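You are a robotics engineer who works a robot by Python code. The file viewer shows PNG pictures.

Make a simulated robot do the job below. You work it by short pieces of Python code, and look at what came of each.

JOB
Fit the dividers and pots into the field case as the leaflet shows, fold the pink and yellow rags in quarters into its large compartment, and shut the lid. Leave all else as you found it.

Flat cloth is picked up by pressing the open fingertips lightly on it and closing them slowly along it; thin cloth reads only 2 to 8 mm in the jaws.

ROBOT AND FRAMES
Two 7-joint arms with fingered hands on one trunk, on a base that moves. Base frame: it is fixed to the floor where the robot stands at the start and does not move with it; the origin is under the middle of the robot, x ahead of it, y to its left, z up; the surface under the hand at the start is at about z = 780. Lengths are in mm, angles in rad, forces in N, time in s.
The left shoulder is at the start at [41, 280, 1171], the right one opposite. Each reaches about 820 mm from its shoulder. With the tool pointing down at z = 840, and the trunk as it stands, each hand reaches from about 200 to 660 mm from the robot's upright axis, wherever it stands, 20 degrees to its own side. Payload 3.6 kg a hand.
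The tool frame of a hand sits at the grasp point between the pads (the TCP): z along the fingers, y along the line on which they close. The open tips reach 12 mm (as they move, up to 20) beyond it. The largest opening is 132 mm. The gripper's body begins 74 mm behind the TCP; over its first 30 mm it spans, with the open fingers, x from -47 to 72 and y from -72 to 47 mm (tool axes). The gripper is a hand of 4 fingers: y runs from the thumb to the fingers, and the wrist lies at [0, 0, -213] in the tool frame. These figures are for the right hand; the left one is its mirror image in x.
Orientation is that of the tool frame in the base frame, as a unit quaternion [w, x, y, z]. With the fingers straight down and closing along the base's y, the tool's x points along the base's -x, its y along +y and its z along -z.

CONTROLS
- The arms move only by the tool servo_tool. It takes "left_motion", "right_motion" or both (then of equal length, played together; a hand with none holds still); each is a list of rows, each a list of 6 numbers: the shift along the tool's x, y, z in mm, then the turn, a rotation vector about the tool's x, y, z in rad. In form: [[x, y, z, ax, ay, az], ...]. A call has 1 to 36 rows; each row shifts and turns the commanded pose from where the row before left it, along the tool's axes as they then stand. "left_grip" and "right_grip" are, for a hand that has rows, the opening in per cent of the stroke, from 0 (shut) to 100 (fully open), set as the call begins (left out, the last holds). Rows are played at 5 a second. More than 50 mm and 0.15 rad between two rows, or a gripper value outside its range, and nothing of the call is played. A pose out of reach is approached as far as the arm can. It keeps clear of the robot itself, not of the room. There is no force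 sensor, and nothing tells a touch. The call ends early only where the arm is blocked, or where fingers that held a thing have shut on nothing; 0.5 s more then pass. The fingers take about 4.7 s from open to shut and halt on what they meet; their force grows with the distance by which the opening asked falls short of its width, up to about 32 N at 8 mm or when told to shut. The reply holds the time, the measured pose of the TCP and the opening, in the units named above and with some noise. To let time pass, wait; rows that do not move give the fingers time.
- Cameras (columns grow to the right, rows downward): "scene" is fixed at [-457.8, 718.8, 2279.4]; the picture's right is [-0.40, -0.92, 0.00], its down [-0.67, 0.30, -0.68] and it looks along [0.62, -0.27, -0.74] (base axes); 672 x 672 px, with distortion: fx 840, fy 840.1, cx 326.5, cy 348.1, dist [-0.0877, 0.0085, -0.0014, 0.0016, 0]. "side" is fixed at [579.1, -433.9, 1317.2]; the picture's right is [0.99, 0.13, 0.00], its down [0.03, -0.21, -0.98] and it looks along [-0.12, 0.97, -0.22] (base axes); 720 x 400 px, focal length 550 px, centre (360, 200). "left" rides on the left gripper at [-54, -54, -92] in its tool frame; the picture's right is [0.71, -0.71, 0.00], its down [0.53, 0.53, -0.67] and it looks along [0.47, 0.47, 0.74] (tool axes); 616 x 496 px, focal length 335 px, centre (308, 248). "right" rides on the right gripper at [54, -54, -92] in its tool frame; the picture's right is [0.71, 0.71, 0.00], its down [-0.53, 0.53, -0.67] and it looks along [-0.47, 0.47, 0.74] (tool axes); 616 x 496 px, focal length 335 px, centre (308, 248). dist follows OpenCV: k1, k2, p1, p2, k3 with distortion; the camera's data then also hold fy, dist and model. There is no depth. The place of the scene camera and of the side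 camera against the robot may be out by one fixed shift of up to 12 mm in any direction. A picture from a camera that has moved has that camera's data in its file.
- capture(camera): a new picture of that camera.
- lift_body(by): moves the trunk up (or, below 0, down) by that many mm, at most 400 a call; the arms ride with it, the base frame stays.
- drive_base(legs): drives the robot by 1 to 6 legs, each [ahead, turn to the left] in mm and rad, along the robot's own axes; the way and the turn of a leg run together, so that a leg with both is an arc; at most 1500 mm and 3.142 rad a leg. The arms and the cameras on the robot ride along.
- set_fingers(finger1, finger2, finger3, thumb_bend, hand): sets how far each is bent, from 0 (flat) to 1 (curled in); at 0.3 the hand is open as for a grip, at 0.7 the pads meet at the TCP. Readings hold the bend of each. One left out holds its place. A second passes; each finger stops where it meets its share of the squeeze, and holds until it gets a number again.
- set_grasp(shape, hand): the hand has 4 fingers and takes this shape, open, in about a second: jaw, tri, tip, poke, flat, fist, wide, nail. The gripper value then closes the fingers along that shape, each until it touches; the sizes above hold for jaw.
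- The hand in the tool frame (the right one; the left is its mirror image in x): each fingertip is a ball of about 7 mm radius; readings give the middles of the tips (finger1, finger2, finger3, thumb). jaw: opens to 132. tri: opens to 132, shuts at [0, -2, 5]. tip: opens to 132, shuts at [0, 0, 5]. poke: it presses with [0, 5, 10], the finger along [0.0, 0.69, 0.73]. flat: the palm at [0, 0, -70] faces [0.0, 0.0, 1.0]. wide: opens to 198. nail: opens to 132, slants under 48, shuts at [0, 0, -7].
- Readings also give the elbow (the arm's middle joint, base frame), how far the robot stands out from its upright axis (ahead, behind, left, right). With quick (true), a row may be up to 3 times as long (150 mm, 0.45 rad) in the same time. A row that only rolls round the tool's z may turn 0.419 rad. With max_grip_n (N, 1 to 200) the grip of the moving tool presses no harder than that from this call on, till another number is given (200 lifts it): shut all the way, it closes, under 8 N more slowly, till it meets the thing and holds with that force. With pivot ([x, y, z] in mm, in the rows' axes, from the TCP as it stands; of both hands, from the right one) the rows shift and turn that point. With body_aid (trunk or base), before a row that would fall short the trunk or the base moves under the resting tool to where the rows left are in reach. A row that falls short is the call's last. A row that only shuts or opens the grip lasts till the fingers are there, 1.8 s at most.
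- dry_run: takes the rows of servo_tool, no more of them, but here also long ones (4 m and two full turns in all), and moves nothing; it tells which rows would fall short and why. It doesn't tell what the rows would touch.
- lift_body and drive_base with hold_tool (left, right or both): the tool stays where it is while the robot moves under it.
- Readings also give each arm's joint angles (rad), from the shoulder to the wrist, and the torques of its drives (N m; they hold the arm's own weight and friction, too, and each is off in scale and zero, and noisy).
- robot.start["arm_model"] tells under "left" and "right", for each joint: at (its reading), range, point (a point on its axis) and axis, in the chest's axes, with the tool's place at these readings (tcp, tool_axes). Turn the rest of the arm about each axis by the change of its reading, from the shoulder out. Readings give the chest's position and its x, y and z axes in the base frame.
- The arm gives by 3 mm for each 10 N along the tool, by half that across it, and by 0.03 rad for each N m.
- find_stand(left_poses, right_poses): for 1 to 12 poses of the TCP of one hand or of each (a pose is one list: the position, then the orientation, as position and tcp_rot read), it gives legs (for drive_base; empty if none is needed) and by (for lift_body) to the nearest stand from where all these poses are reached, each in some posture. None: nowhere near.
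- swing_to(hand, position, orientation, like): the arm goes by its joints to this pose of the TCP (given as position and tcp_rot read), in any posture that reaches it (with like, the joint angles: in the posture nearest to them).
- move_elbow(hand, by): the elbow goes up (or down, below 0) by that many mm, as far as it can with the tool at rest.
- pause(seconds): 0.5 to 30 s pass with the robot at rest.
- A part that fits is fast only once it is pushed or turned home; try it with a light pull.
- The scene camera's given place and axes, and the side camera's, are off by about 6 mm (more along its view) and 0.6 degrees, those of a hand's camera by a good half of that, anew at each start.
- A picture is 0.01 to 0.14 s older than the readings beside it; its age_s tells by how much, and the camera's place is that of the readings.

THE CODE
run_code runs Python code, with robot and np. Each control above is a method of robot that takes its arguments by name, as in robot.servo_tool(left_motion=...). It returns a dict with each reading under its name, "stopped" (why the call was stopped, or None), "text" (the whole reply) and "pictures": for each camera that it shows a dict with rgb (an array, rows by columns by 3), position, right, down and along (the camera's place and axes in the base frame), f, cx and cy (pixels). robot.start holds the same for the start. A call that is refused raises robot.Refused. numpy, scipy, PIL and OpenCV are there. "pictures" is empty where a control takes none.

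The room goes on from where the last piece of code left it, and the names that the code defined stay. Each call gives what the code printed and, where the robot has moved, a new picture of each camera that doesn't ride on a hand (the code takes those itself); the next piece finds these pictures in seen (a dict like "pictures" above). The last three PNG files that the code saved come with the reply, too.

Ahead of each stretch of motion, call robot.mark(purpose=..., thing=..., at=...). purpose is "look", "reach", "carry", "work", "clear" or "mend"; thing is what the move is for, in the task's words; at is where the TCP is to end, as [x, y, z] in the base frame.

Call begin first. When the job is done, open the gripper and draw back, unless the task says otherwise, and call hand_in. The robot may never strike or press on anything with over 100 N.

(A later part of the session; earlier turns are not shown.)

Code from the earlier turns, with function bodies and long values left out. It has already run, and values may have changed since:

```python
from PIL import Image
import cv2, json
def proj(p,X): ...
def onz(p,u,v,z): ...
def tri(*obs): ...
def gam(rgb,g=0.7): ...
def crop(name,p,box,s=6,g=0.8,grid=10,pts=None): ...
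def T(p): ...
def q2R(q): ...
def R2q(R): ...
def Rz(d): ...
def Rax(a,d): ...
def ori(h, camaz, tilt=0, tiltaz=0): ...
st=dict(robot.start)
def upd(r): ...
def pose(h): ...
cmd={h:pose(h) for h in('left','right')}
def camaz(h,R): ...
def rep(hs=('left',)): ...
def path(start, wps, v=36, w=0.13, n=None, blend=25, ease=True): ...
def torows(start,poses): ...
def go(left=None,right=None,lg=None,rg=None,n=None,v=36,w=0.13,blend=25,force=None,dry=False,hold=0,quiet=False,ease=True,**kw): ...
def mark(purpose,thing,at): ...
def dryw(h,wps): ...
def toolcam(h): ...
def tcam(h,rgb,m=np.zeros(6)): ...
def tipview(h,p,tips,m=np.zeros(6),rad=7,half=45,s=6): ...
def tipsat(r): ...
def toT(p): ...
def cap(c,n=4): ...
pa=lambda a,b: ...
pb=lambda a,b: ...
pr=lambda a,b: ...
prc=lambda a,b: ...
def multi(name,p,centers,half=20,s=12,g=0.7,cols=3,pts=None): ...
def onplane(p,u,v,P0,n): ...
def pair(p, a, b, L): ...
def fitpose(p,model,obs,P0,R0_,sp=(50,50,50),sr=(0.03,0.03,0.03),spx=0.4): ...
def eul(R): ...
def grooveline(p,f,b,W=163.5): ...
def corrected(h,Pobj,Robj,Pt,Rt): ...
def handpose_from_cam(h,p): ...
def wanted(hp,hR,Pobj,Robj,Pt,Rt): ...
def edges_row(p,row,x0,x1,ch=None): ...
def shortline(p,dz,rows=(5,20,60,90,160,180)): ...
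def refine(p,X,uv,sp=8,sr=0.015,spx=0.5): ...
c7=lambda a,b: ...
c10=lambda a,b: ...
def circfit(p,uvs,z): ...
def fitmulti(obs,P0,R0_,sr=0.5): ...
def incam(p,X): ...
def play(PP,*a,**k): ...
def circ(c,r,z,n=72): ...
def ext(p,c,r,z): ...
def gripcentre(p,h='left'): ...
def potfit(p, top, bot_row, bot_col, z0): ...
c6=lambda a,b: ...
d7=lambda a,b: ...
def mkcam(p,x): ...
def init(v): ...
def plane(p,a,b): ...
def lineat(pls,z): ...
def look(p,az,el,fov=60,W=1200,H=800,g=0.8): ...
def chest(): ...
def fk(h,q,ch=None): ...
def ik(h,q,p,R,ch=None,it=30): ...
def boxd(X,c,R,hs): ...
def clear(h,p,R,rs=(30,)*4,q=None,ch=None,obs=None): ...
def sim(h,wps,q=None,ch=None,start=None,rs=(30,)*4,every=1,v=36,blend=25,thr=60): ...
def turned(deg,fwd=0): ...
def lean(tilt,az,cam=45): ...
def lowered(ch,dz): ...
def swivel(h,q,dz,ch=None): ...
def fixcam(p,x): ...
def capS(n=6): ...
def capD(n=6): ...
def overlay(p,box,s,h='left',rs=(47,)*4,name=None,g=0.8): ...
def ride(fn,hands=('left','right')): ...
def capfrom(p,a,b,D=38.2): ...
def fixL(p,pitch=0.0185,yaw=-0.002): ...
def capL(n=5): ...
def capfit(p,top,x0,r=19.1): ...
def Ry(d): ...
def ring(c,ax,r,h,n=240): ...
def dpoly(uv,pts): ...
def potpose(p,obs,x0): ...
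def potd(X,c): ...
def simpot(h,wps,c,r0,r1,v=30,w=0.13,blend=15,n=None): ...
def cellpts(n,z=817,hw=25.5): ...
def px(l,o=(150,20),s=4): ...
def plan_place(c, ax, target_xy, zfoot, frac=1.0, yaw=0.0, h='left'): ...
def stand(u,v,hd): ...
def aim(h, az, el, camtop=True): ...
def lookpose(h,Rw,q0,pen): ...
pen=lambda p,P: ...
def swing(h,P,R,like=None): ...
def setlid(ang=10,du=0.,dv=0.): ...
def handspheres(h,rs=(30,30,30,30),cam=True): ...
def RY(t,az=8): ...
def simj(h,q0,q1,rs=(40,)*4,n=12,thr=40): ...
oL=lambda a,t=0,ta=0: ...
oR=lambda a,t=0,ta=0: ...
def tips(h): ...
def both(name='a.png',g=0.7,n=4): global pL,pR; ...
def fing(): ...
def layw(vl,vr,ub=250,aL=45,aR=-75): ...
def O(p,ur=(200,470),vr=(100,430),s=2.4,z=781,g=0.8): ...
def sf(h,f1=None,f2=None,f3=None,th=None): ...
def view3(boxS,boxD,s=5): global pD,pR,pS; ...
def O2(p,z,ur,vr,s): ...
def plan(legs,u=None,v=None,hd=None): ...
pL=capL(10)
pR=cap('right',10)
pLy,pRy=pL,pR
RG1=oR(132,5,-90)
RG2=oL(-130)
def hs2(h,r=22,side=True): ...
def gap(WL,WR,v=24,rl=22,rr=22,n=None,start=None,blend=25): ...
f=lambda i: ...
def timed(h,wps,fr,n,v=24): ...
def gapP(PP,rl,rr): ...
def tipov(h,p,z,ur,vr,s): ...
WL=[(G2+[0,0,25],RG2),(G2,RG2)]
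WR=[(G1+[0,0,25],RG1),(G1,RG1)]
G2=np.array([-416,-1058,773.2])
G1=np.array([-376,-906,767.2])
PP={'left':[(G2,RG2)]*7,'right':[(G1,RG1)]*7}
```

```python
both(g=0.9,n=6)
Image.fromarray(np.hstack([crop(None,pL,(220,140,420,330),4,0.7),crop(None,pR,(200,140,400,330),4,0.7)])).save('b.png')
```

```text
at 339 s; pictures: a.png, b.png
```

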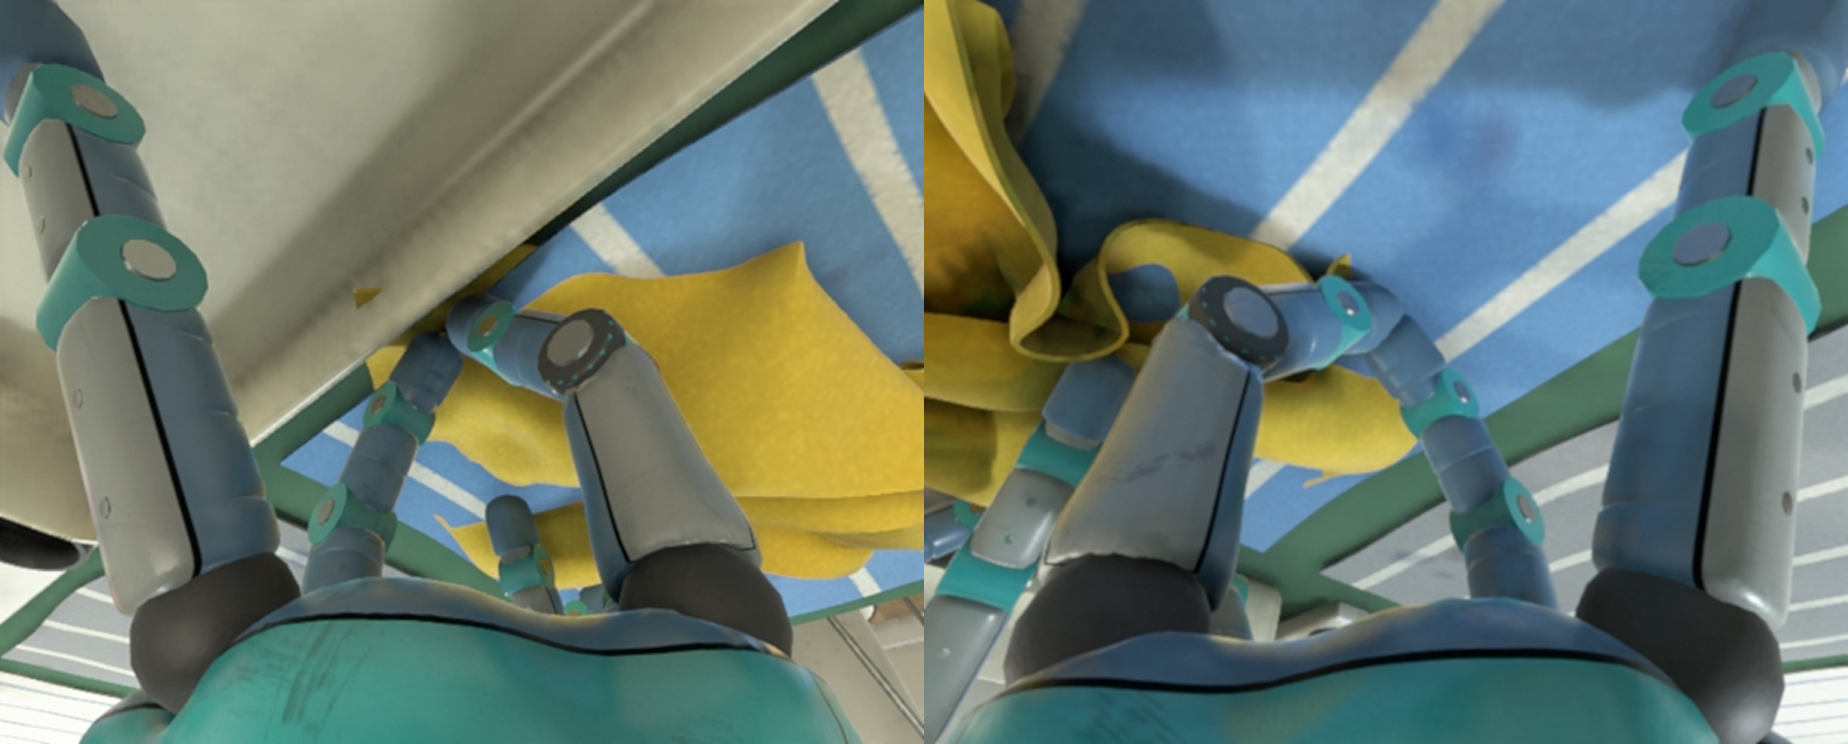

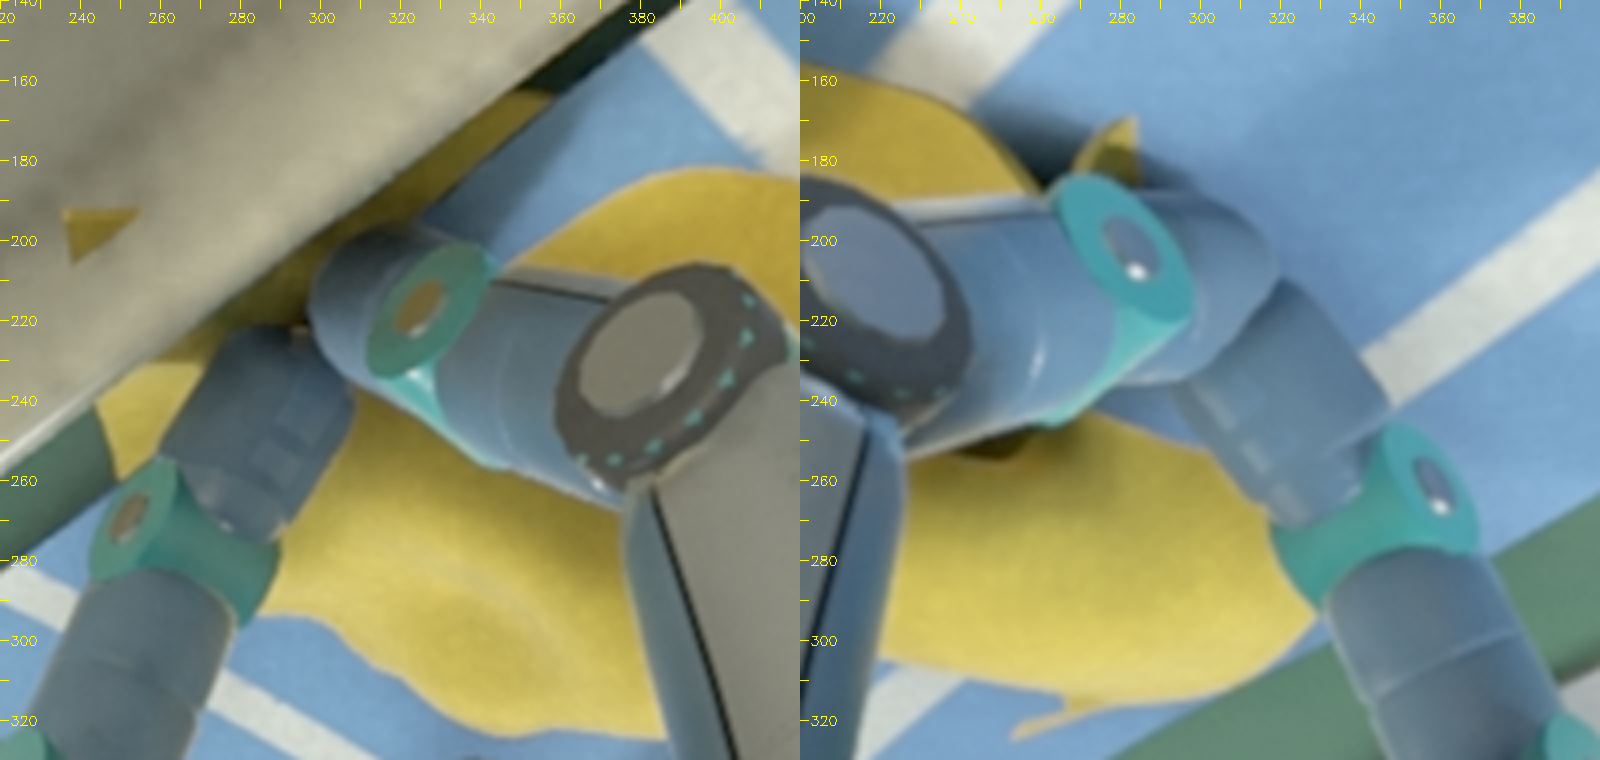

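```python
mark('mend','yellow rag',(-418,-1033,775))
print(cmd['left'][0],cmd['right'][0])
WL=[(np.array([-419,-1052,835.]),oL(-130))]; WR=[(np.array([-374,-897,825.]),oR(132))]
r=go(left=WL,right=WR,v=22,lg=12,rg=12)
for h in ('left','right'):
    r=upd(robot.set_grasp(shape='jaw',hand=h)); print(st[h+'_fingertips'],st[h+'_bend'])
both(g=0.9,n=6)
Image.fromarray(np.hstack([tipov('left',pL,762,(-500,-320),(-1120,-940),4.5),tipov('right',pR,764,(-470,-290),(-1010,-830),4.5)])).save('b.png')
```

```text
[ -414.8 -1054.4   771.8] [-376.2 -908.3  772. ]
left T [ -419.  -1052.5   835.7] az -130.0 z [-0.001, -0.006, -1.0] w 16.7 err [-0.  -0.5  0.7] 0.006 j [1.36, 0.48, -1.43, 1.25, -1.68, 1.33, -0.19] elb [-158.1 -946.  1122. ]
right T [-374.1 -896.7  825. ] az 131.8 z [0.001, -0.002, -1.0] w 15.2 err [-0.1  0.3 -0. ] 0.004 j [1.56, 0.02, -1.62, 1.32, 1.53, -1.23, -0.17] elb [-631.3 -807.8 1138.1]
t 340.2 stopped None
[[-71.8, 0.2, 5.6], [0.3, 71.0, 5.6], [72.3, -0.4, 5.9], [-0.1, -71.1, 6.3]] [0.3, 0.31, 0.3, 0.32]
[[69.7, 0.9, 8.2], [0.0, 71.0, 6.5], [-73.5, 0.2, 5.4], [-0.8, -70.7, 6.5]] [0.3, 0.31, 0.29, 0.33]
at 342 s; pictures: scene, side, a.png, b.png
```

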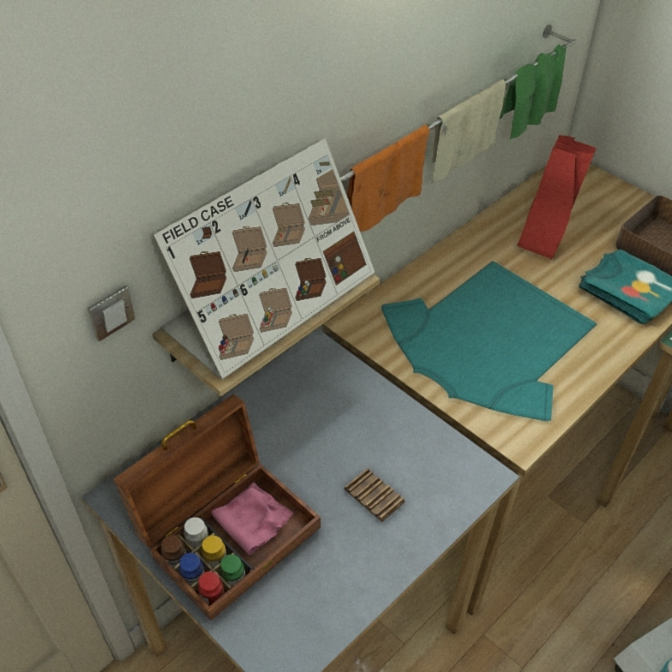

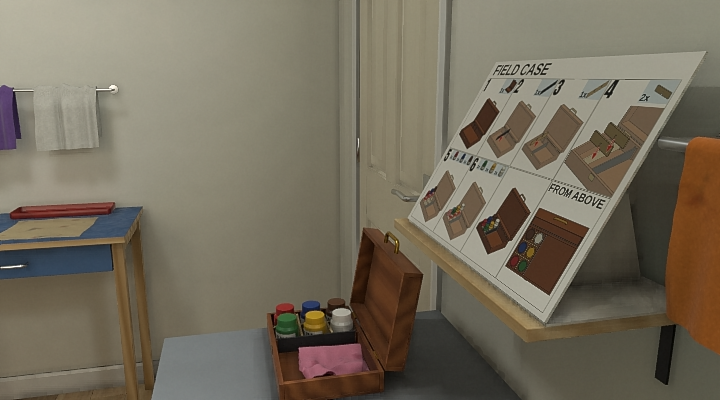

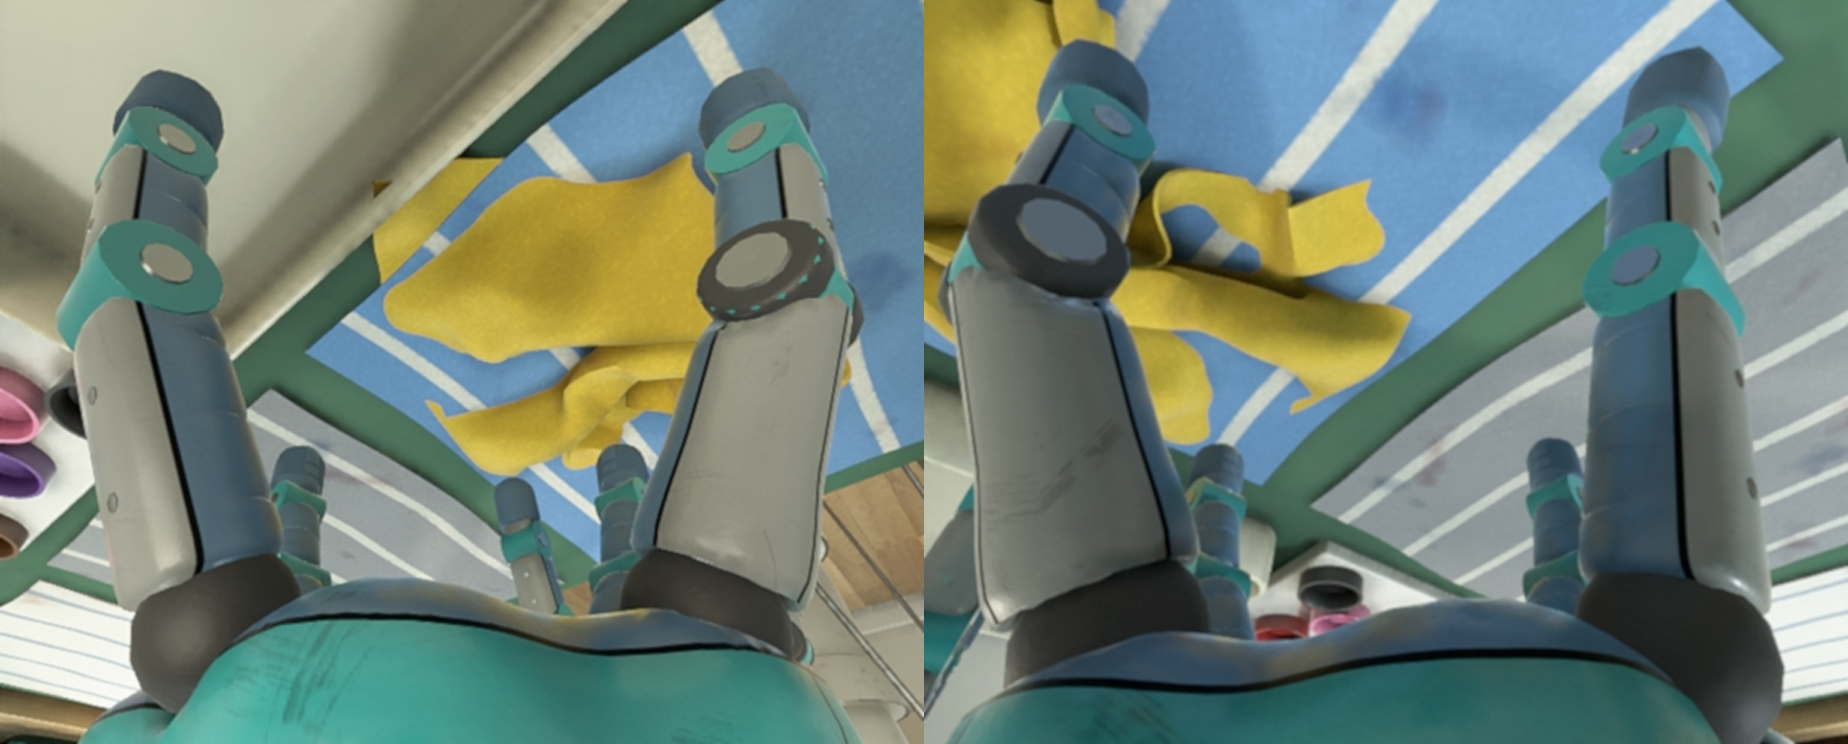

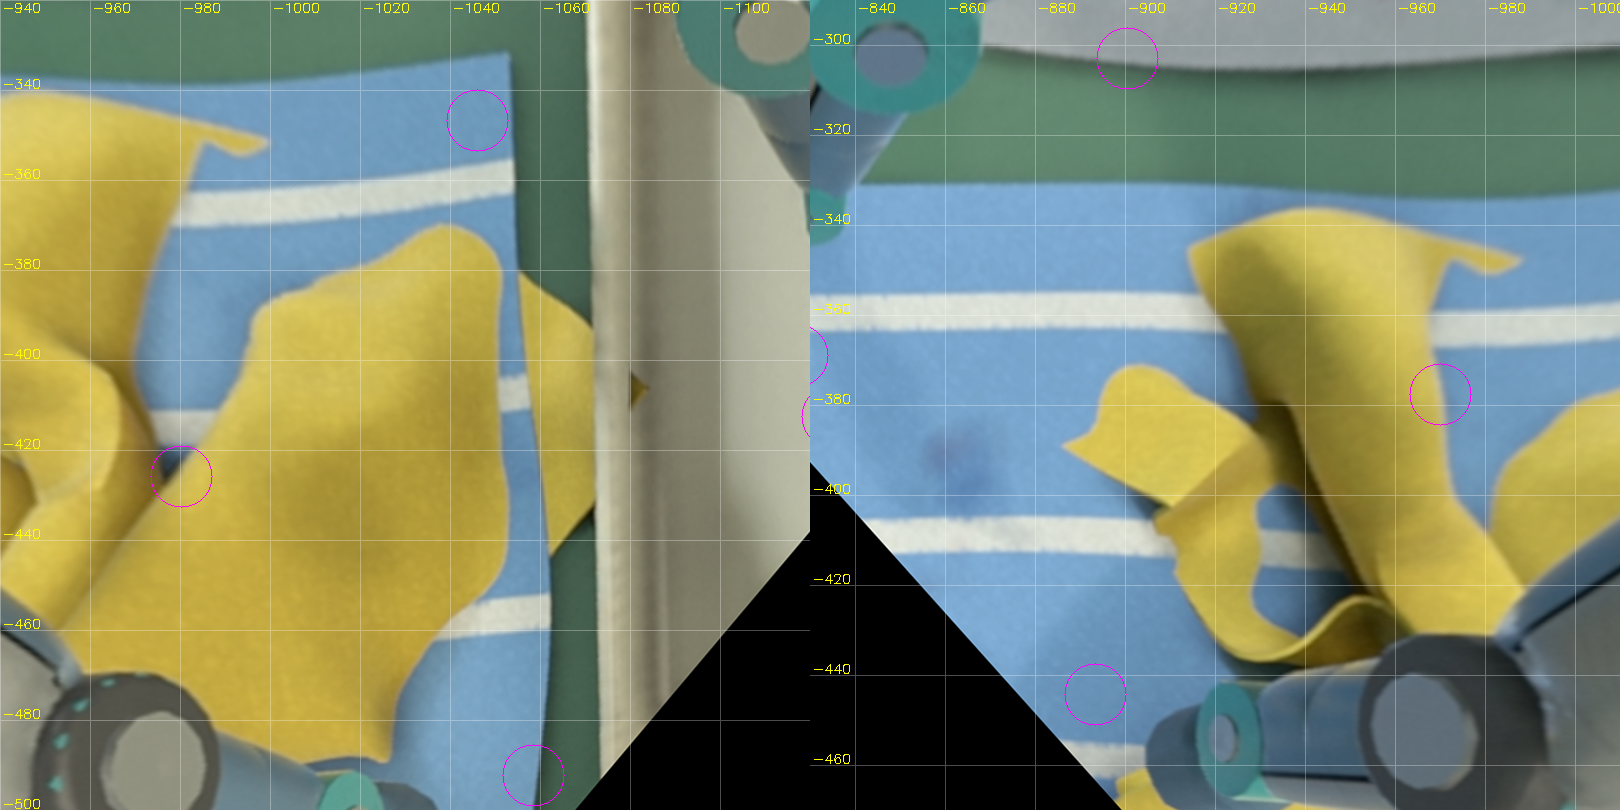

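```python
pL=capL(10); pR=cap('right',10)
Image.fromarray(np.hstack([crop(None,pL,(140,90,360,290),4,0.7),crop(None,pR,(170,180,390,380),4,0.7)])).save('a.png')
ims=[crop(None,pLy,(415,155,465,205),12,0.7),crop(None,pRy,(335,235,385,285),12,0.7),crop(None,pL,(165,220,215,270),12,0.7),crop(None,pR,(212,305,262,355),12,0.7)]
Image.fromarray(np.vstack([np.hstack(ims[:2]),np.hstack(ims[2:])])).save('b.png')
```

```text
at 342 s; pictures: a.png, b.png
```

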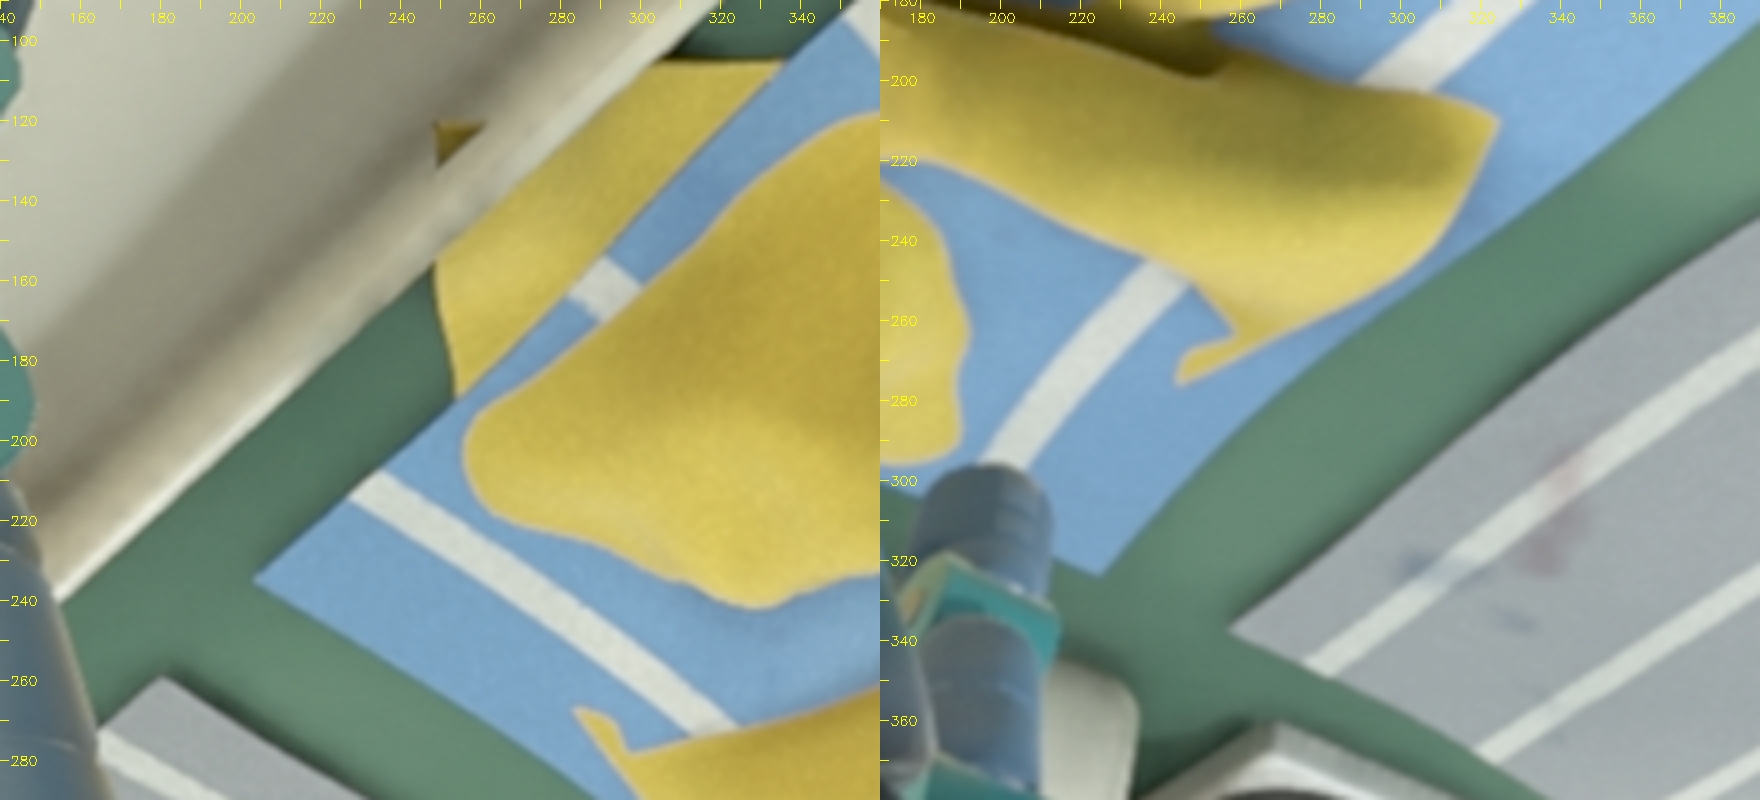

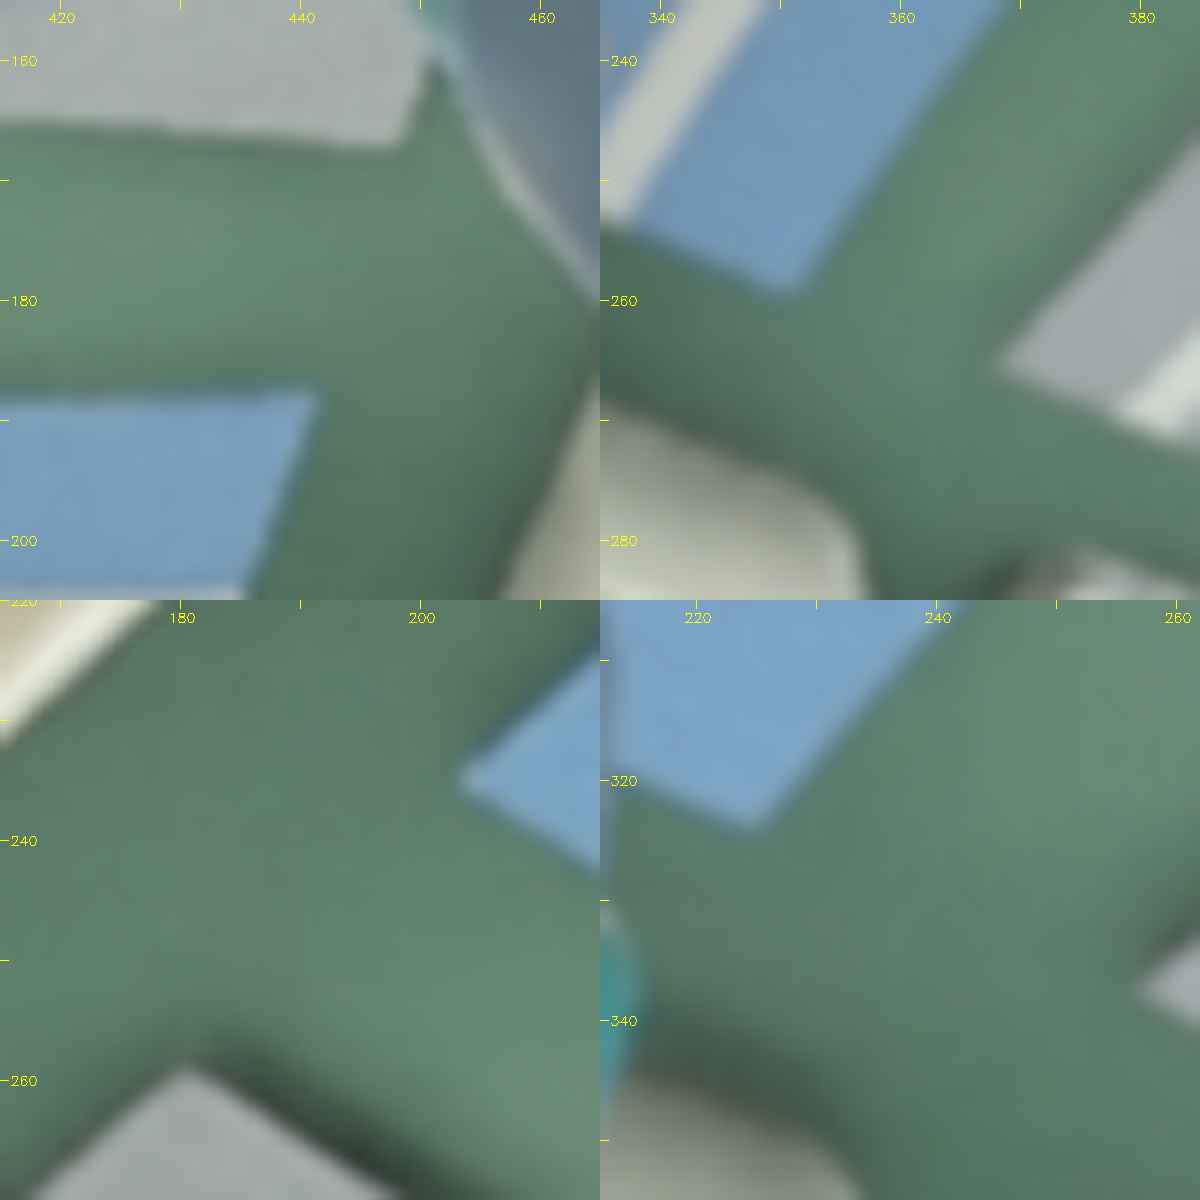

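```python
obsB=[(pLy,441.7,187.2),(pRy,351,259.8),(pL,202.8,234.8),(pR,225,324.3)]
obsG=[(pLy,448.3,167.4),(pRy,367.8,265.2),(pL,180.5,258.8),(pR,256.6,337.5)]
for n,o in (('blue',obsB),('gray',obsG)):
    print(n,tri(*o)); print('  L only',tri(o[0],o[2]),' R only',tri(o[1],o[3]),' near',tri(o[2],o[3]))
print('spike',tri((pL,283,266.5),(pR,243.5,276.3)))
for z in (760,762,764): print(z,'K2',onz(pL,248.5,120.3,z).round(1),'top edge',onz(pL,254,189,z).round(1),'side',onz(pL,336.5,105,z).round(1))
```

```text
blue (array([ -324. , -1050.1,   757.6]), [1.0, 3.7, 3.2, 0.8])
  L only (array([ -326.1, -1050.9,   755.2]), [0.1, 0.1])  R only (array([ -325.4, -1045.3,   763.1]), [1.7, 1.7])  near (array([ -325.2, -1051.3,   756.6]), [1.6, 1.6])
gray (array([ -296.3, -1046.6,   759.2]), [1.8, 3.7, 3.5, 0.8])
  L only (array([ -299.1, -1048.1,   757.3]), [0.2, 0.2])  R only (array([ -297.6, -1041.8,   764.1]), [1.4, 1.4])  near (array([ -296.4, -1047.9,   757.5]), [2.0, 2.0])
spike (array([-345.5, -995.9,  755.7]), [1.3, 1.3])
760 K2 [ -405.6 -1084.    760. ] top edge [ -379.3 -1054.9   760. ] side [ -443.5 -1061.7   760. ]
762 K2 [ -406.3 -1084.3   762. ] top edge [ -380.4 -1055.6   762. ] side [ -443.8 -1062.2   762. ]
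764 K2 [ -407.1 -1084.6   764. ] top edge [ -381.4 -1056.3   764. ] side [ -444.1 -1062.8   764. ]
at 342 s; pictures: none, as the robot has not moved
```

```python
Image.fromarray(np.hstack([crop(None,pLy,(295,240,375,305),11,0.6),crop(None,pRy,(260,115,340,205),11,0.6)[:715]])).save('a.png')
Image.fromarray(np.hstack([crop(None,pRy,(250,115,345,215),9,0.6),crop(None,pR,(0,0,200,200),4.5,0.6)])).save('b.png')
def epi(p1,u,v,p2,zs=(760,770,780,790,800)):
    print((u,v),[(z,onz(p1,u,v,z).round()[:2].tolist(),proj(p2,onz(p1,u,v,z)[None])[0].round(1).tolist()) for z in zs])
for u,v in [(345,269),(335,270.5),(325,272),(311,273.3),(304.5,271),(312,264),(330,260.5)]: epi(pLy,u,v,pRy)
```

```text
(345, 269) [(760, [-470.0, -957.0], [291.5, 165.9]), (770, [-460.0, -955.0], [299.4, 172.1]), (780, [-451.0, -952.0], [307.5, 178.5]), (790, [-442.0, -950.0], [316.0, 185.1]), (800, [-432.0, -947.0], [324.6, 191.9])]
(335, 270.5) [(760, [-474.0, -943.0], [293.7, 154.4]), (770, [-465.0, -941.0], [301.8, 161.0]), (780, [-455.0, -939.0], [310.1, 167.7]), (790, [-446.0, -937.0], [318.7, 174.6]), (800, [-436.0, -935.0], [327.5, 181.8])]
(325, 272) [(760, [-479.0, -929.0], [296.1, 142.3]), (770, [-469.0, -927.0], [304.4, 149.1]), (780, [-460.0, -925.0], [312.9, 156.2]), (790, [-450.0, -924.0], [321.6, 163.5]), (800, [-440.0, -922.0], [330.6, 171.0])]
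(311, 273.3) [(760, [-484.0, -909.0], [301.1, 124.5]), (770, [-474.0, -908.0], [309.6, 131.9]), (780, [-464.0, -906.0], [318.3, 139.5]), (790, [-454.0, -905.0], [327.3, 147.4]), (800, [-445.0, -904.0], [336.5, 155.4])]
(304.5, 271) [(760, [-480.0, -899.0], [308.8, 118.1]), (770, [-470.0, -898.0], [317.2, 125.7]), (780, [-461.0, -897.0], [326.0, 133.5]), (790, [-451.0, -896.0], [334.9, 141.5]), (800, [-441.0, -895.0], [344.1, 149.8])]
(312, 264) [(760, [-465.0, -908.0], [316.5, 132.5]), (770, [-456.0, -907.0], [324.6, 139.7]), (780, [-446.0, -906.0], [332.9, 147.1]), (790, [-437.0, -905.0], [341.5, 154.6]), (800, [-428.0, -904.0], [350.3, 162.4])]
(330, 260.5) [(760, [-455.0, -933.0], [312.5, 154.9]), (770, [-446.0, -931.0], [320.3, 161.4]), (780, [-437.0, -929.0], [328.3, 168.1]), (790, [-429.0, -927.0], [336.6, 175.0]), (800, [-420.0, -926.0], [345.1, 182.1])]
at 342 s; pictures: a.png, b.png
```

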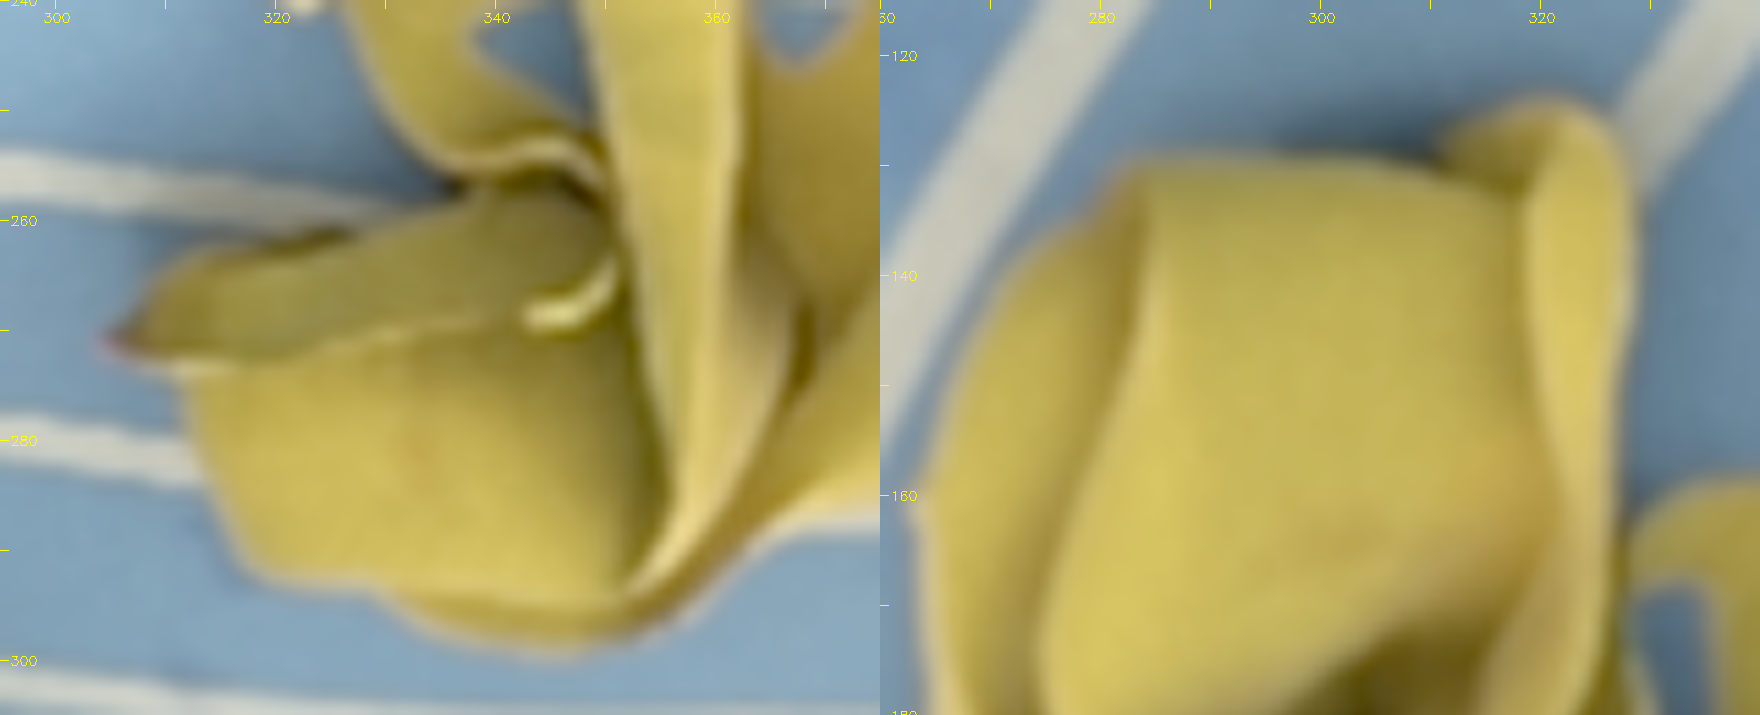

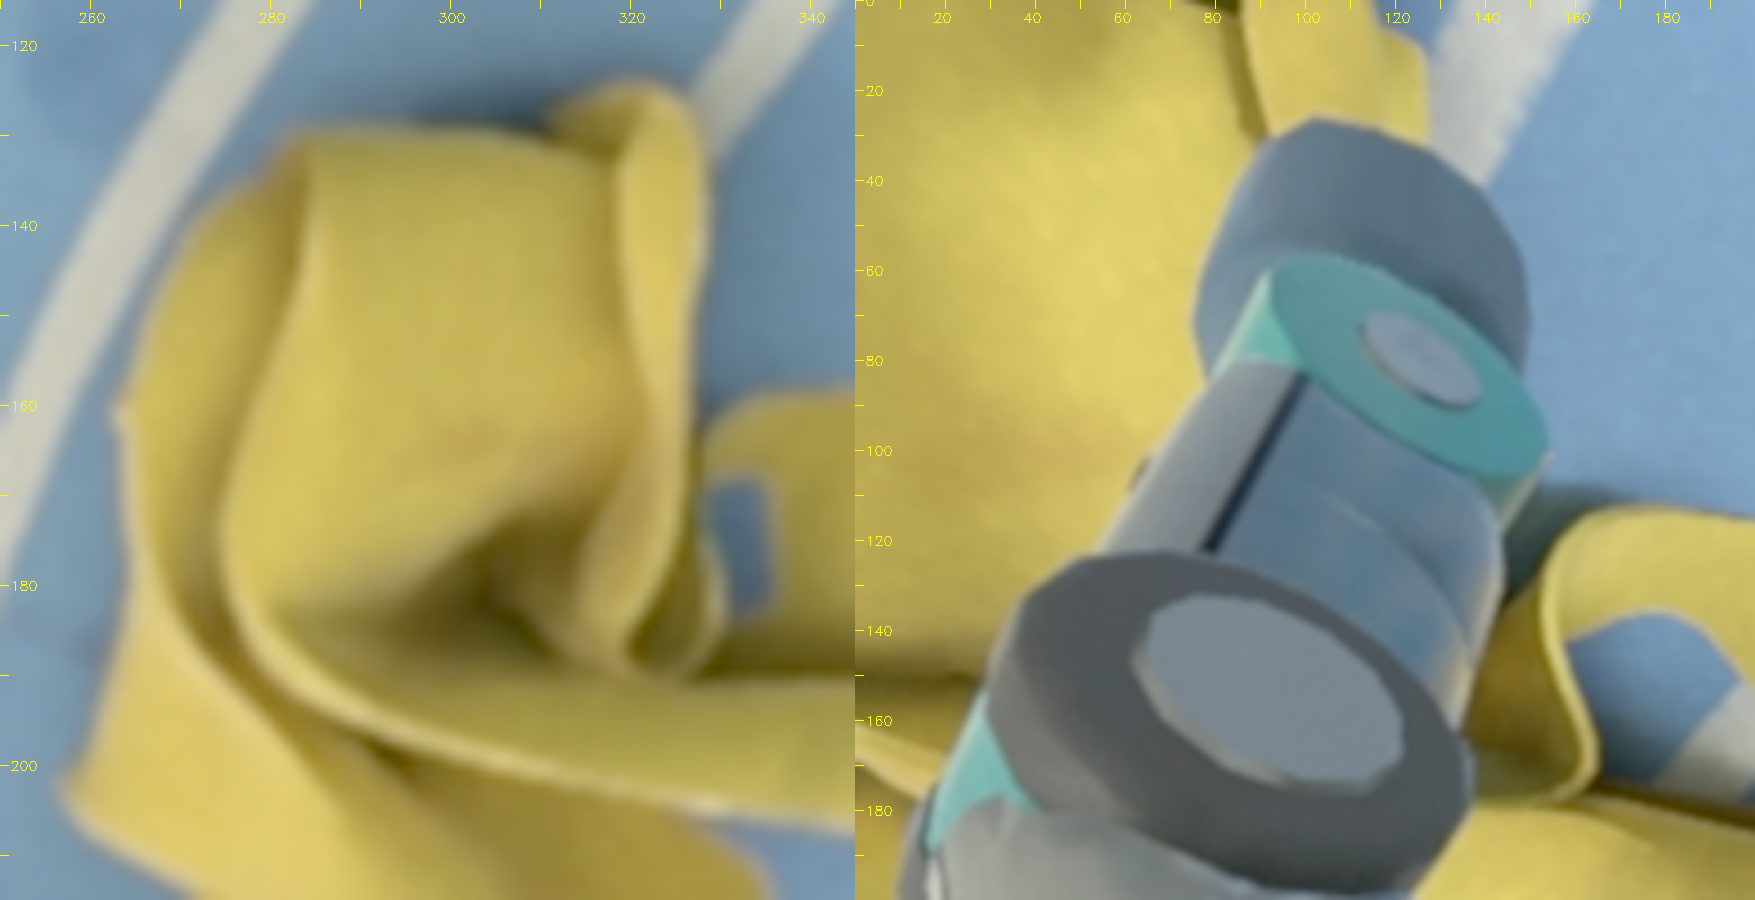

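```python
mark('reach','yellow rag',(-457,-914,781))
WR=[(np.array([-420,-895,845.]),oR(128)),(np.array([-455,-912,835.]),oR(120))]
WL=[(np.array([-395,-1055,890.]),oL(-125)),(np.array([-290,-1000,950.]),oL(-70)),(np.array([-255,-930,960.]),oL(-10))]
n=17; PP={'left':timed('left',WL,1,n),'right':[cmd['right']]*3+timed('right',WR,1,n-3)}
def hs4(h,r):
    S=[]; t=np.linspace(0,1,5)[:,None]
    for d in ([0,1,0],[0,-1,0],[1,0,0],[-1,0,0]):
        d=np.array(d,float); pts=[d*32+[0,0,-72],d*min(53+0.5*(r-32),62)+[0,0,-32],d*(r+11-max(0,r-45)*0.5)+[0,0,-8],d*r+[0,0,5]]
        for a,b in zip(pts[:-1],pts[1:]): S+=[np.r_[x,8.5] for x in a+(b-a)*t]
    s=-1 if h=='left' else 1
    S+=[[0,0,-95,47],[0,0,-140,42],[0,0,-175,42],[0,0,-213,55],[s*54,-54,-98,22],[s*38,-38,-105,14]]
    return np.array(S,float)
def gap4(PP,rl,rr):
    out=[]
    for i,((pl,Rl),(pr,Rr)) in enumerate(zip(PP['left'],PP['right'])):
        A=hs4('left',rl(i) if callable(rl) else rl);Bq=hs4('right',rr(i) if callable(rr) else rr)
        d=np.linalg.norm((pl+A[:,:3]@Rl.T)[:,None]-(pr+Bq[:,:3]@Rr.T)[None],axis=-1)-A[:,3][:,None]-Bq[:,3][None]; out.append(round(d.min()))
    print(out); return min(out)
g=gap4(PP,73,f)
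sim('left',WL,every=6,thr=0)
if g>8:
    r=play(PP,rg=22); both(g=0.9,n=8)
    Image.fromarray(np.hstack([tipov('right',pR,785,(-530,-370),(-1000,-840),5),tipov('right',pL,785,(-530,-370),(-1000,-840),5)])).save('b.png')
```

```text
[30, 27, 28, 25, 21, 19, 19, 24, 32, 39, 44, 50, 58, 68, 79, 92, 99]
0 [ -412. -1053.   850.] elb [-150. -949. 1130.] q [1.37, 0.51, -1.42, 1.28, -1.66, 1.35, -0.16] e0.000 {}
6 [ -331. -1021.   927.] elb [ -54. -946. 1177.] q [1.4, 0.86, -1.35, 1.72, -1.59, 1.44, 0.59] e0.000 {}
12 [-278. -975.  954.] elb [   6. -925. 1199.] q [1.39, 1.07, -1.31, 2.02, -1.55, 1.46, 1.43] e0.000 {}
18 [-255. -930.  960.] elb [  32. -911. 1208.] q [1.38, 1.17, -1.3, 2.23, -1.55, 1.45, 2.22] e0.000 {}
left T [-254.8 -930.1  960. ] az -10.1 z [0.002, 0.0, -1.0] w 131.1 err [ 0.2 -0.1 -0. ] 0.002 j [1.39, 1.17, -1.3, 2.23, -1.54, 1.45, 2.22] elb [  31.4 -910.9 1208.9]
right T [-454.9 -912.2  835.5] az 119.9 z [0.003, -0.001, -1.0] w 28.3 err [ 0.1 -0.2  0.5] 0.003 j [1.54, 0.26, -1.63, 1.5, 1.53, -1.2, -0.02] elb [-705.2 -808.5 1154. ]
t 346.0 stopped None
at 346 s; pictures: scene, side, a.png, b.png
```

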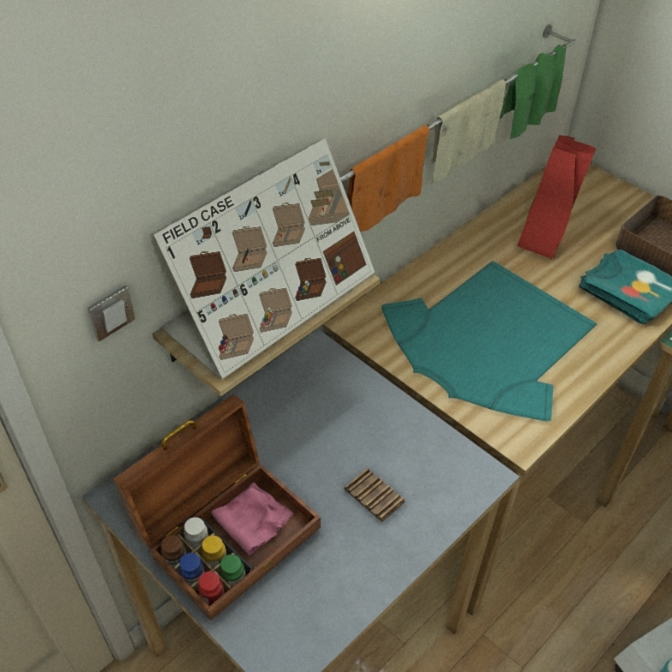

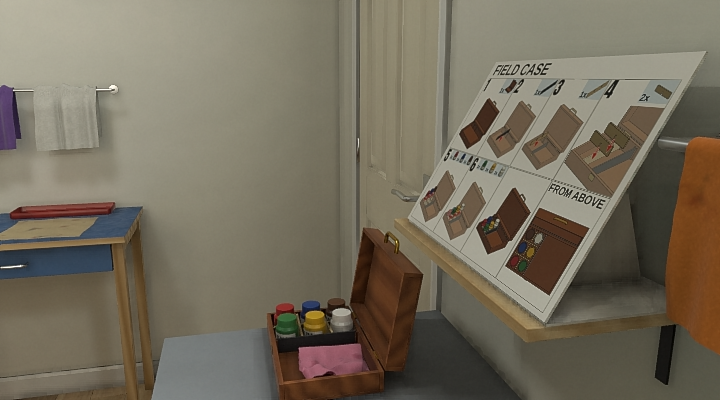

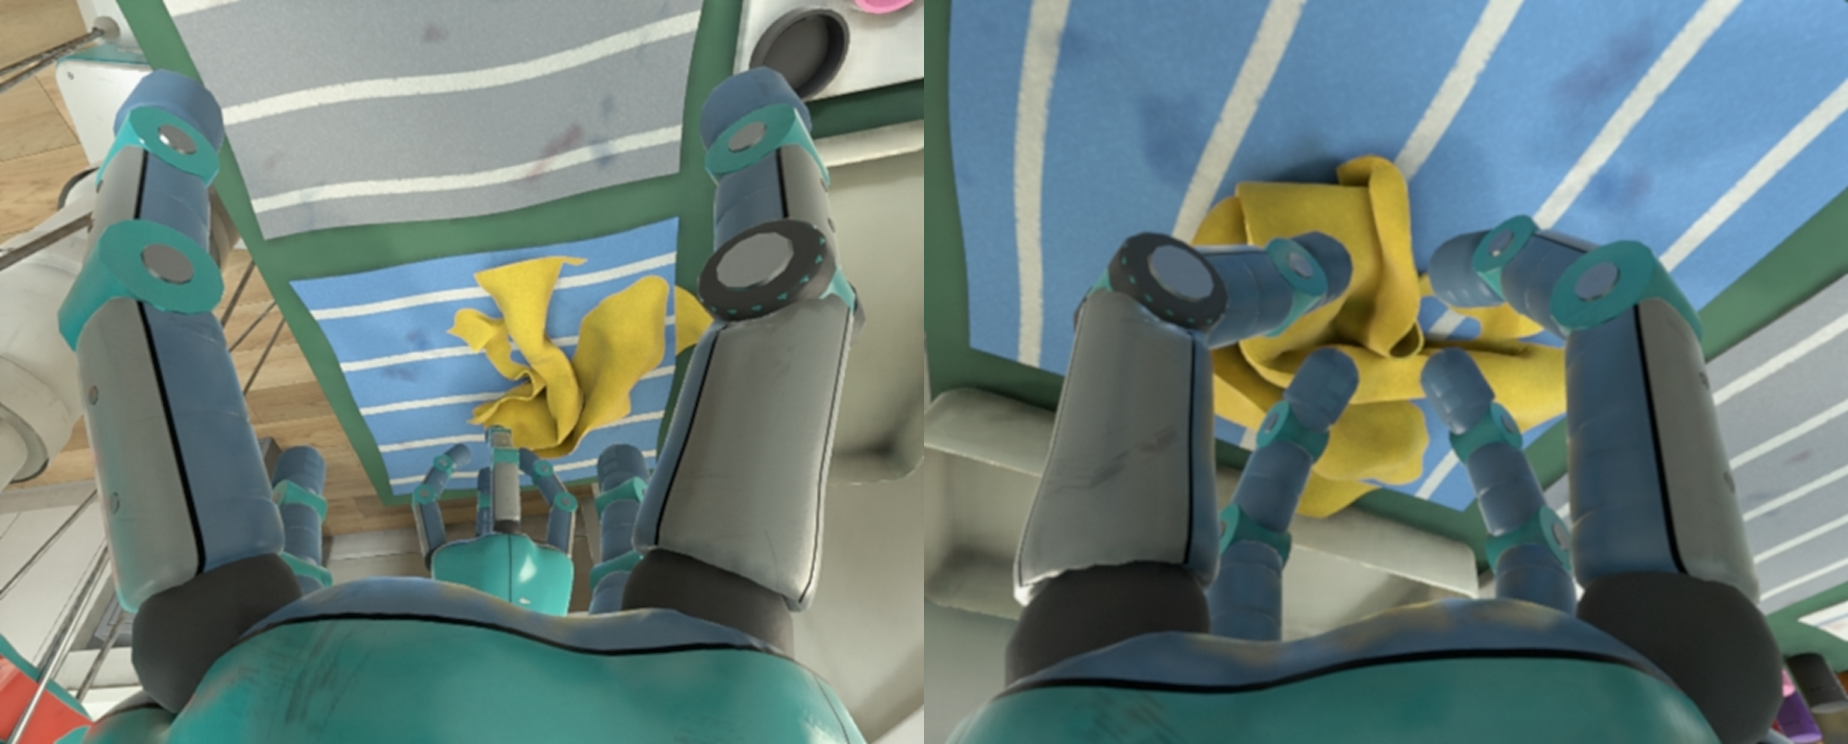

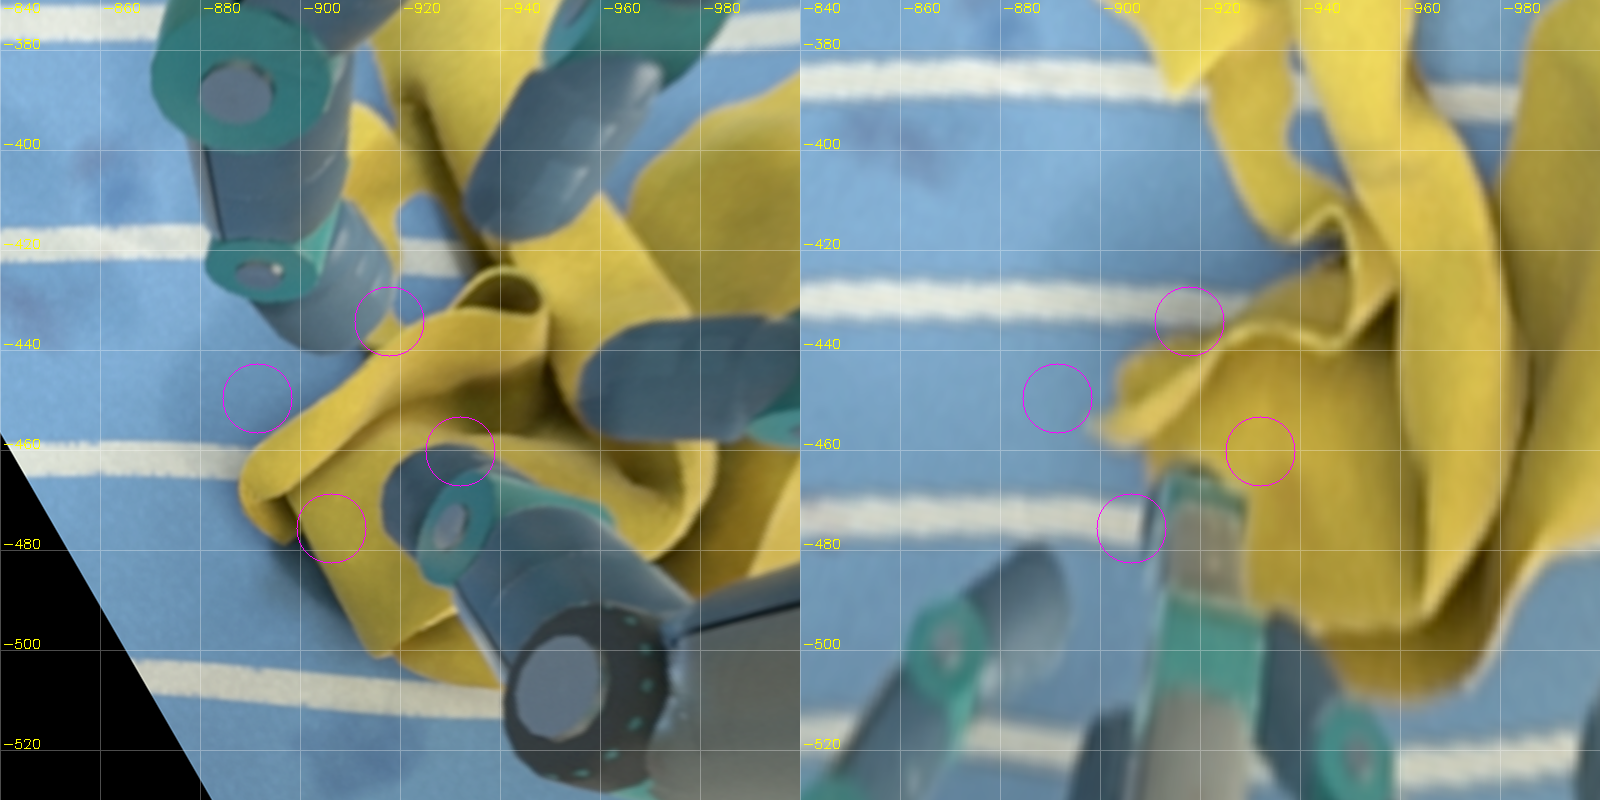

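```python
G=np.array([-458,-908,777.])
r=go(right=[(G+[0,0,25],oR(122)),(G,oR(122))],v=16); fing()
pR=cap('right',4); a=cv2.resize(gam(pR['rgb'],0.8),None,fx=1.5,fy=1.5,interpolation=cv2.INTER_CUBIC)
Image.fromarray(a).save('b.png')
```

```text
right T [-458.  -908.2  778.1] az 121.8 z [0.002, 0.001, -1.0] w 28.5 err [ 0.  -0.2  1.1] 0.004 j [1.44, 0.21, -1.7, 1.42, 1.45, -1.14, -0.07] elb [-699.  -803.3 1116.1]
t 347.4 stopped None
left [[-73.0, 0.1, 5.2], [0.0, 72.5, 5.2], [72.3, -0.4, 5.9], [0.2, -73.4, 4.6]] [10.4, 3.9, 4.2, -0.0, 0.0, -0.0, 0.0]
right [[21.3, -0.3, 5.0], [-0.2, 21.5, 5.1], [-20.1, -0.2, 5.2], [0.4, -21.6, 5.4]] [8.9, 1.5, 3.4, 1.1, 0.1, 0.2, 0.2]
at 347 s; pictures: scene, side, b.png
```

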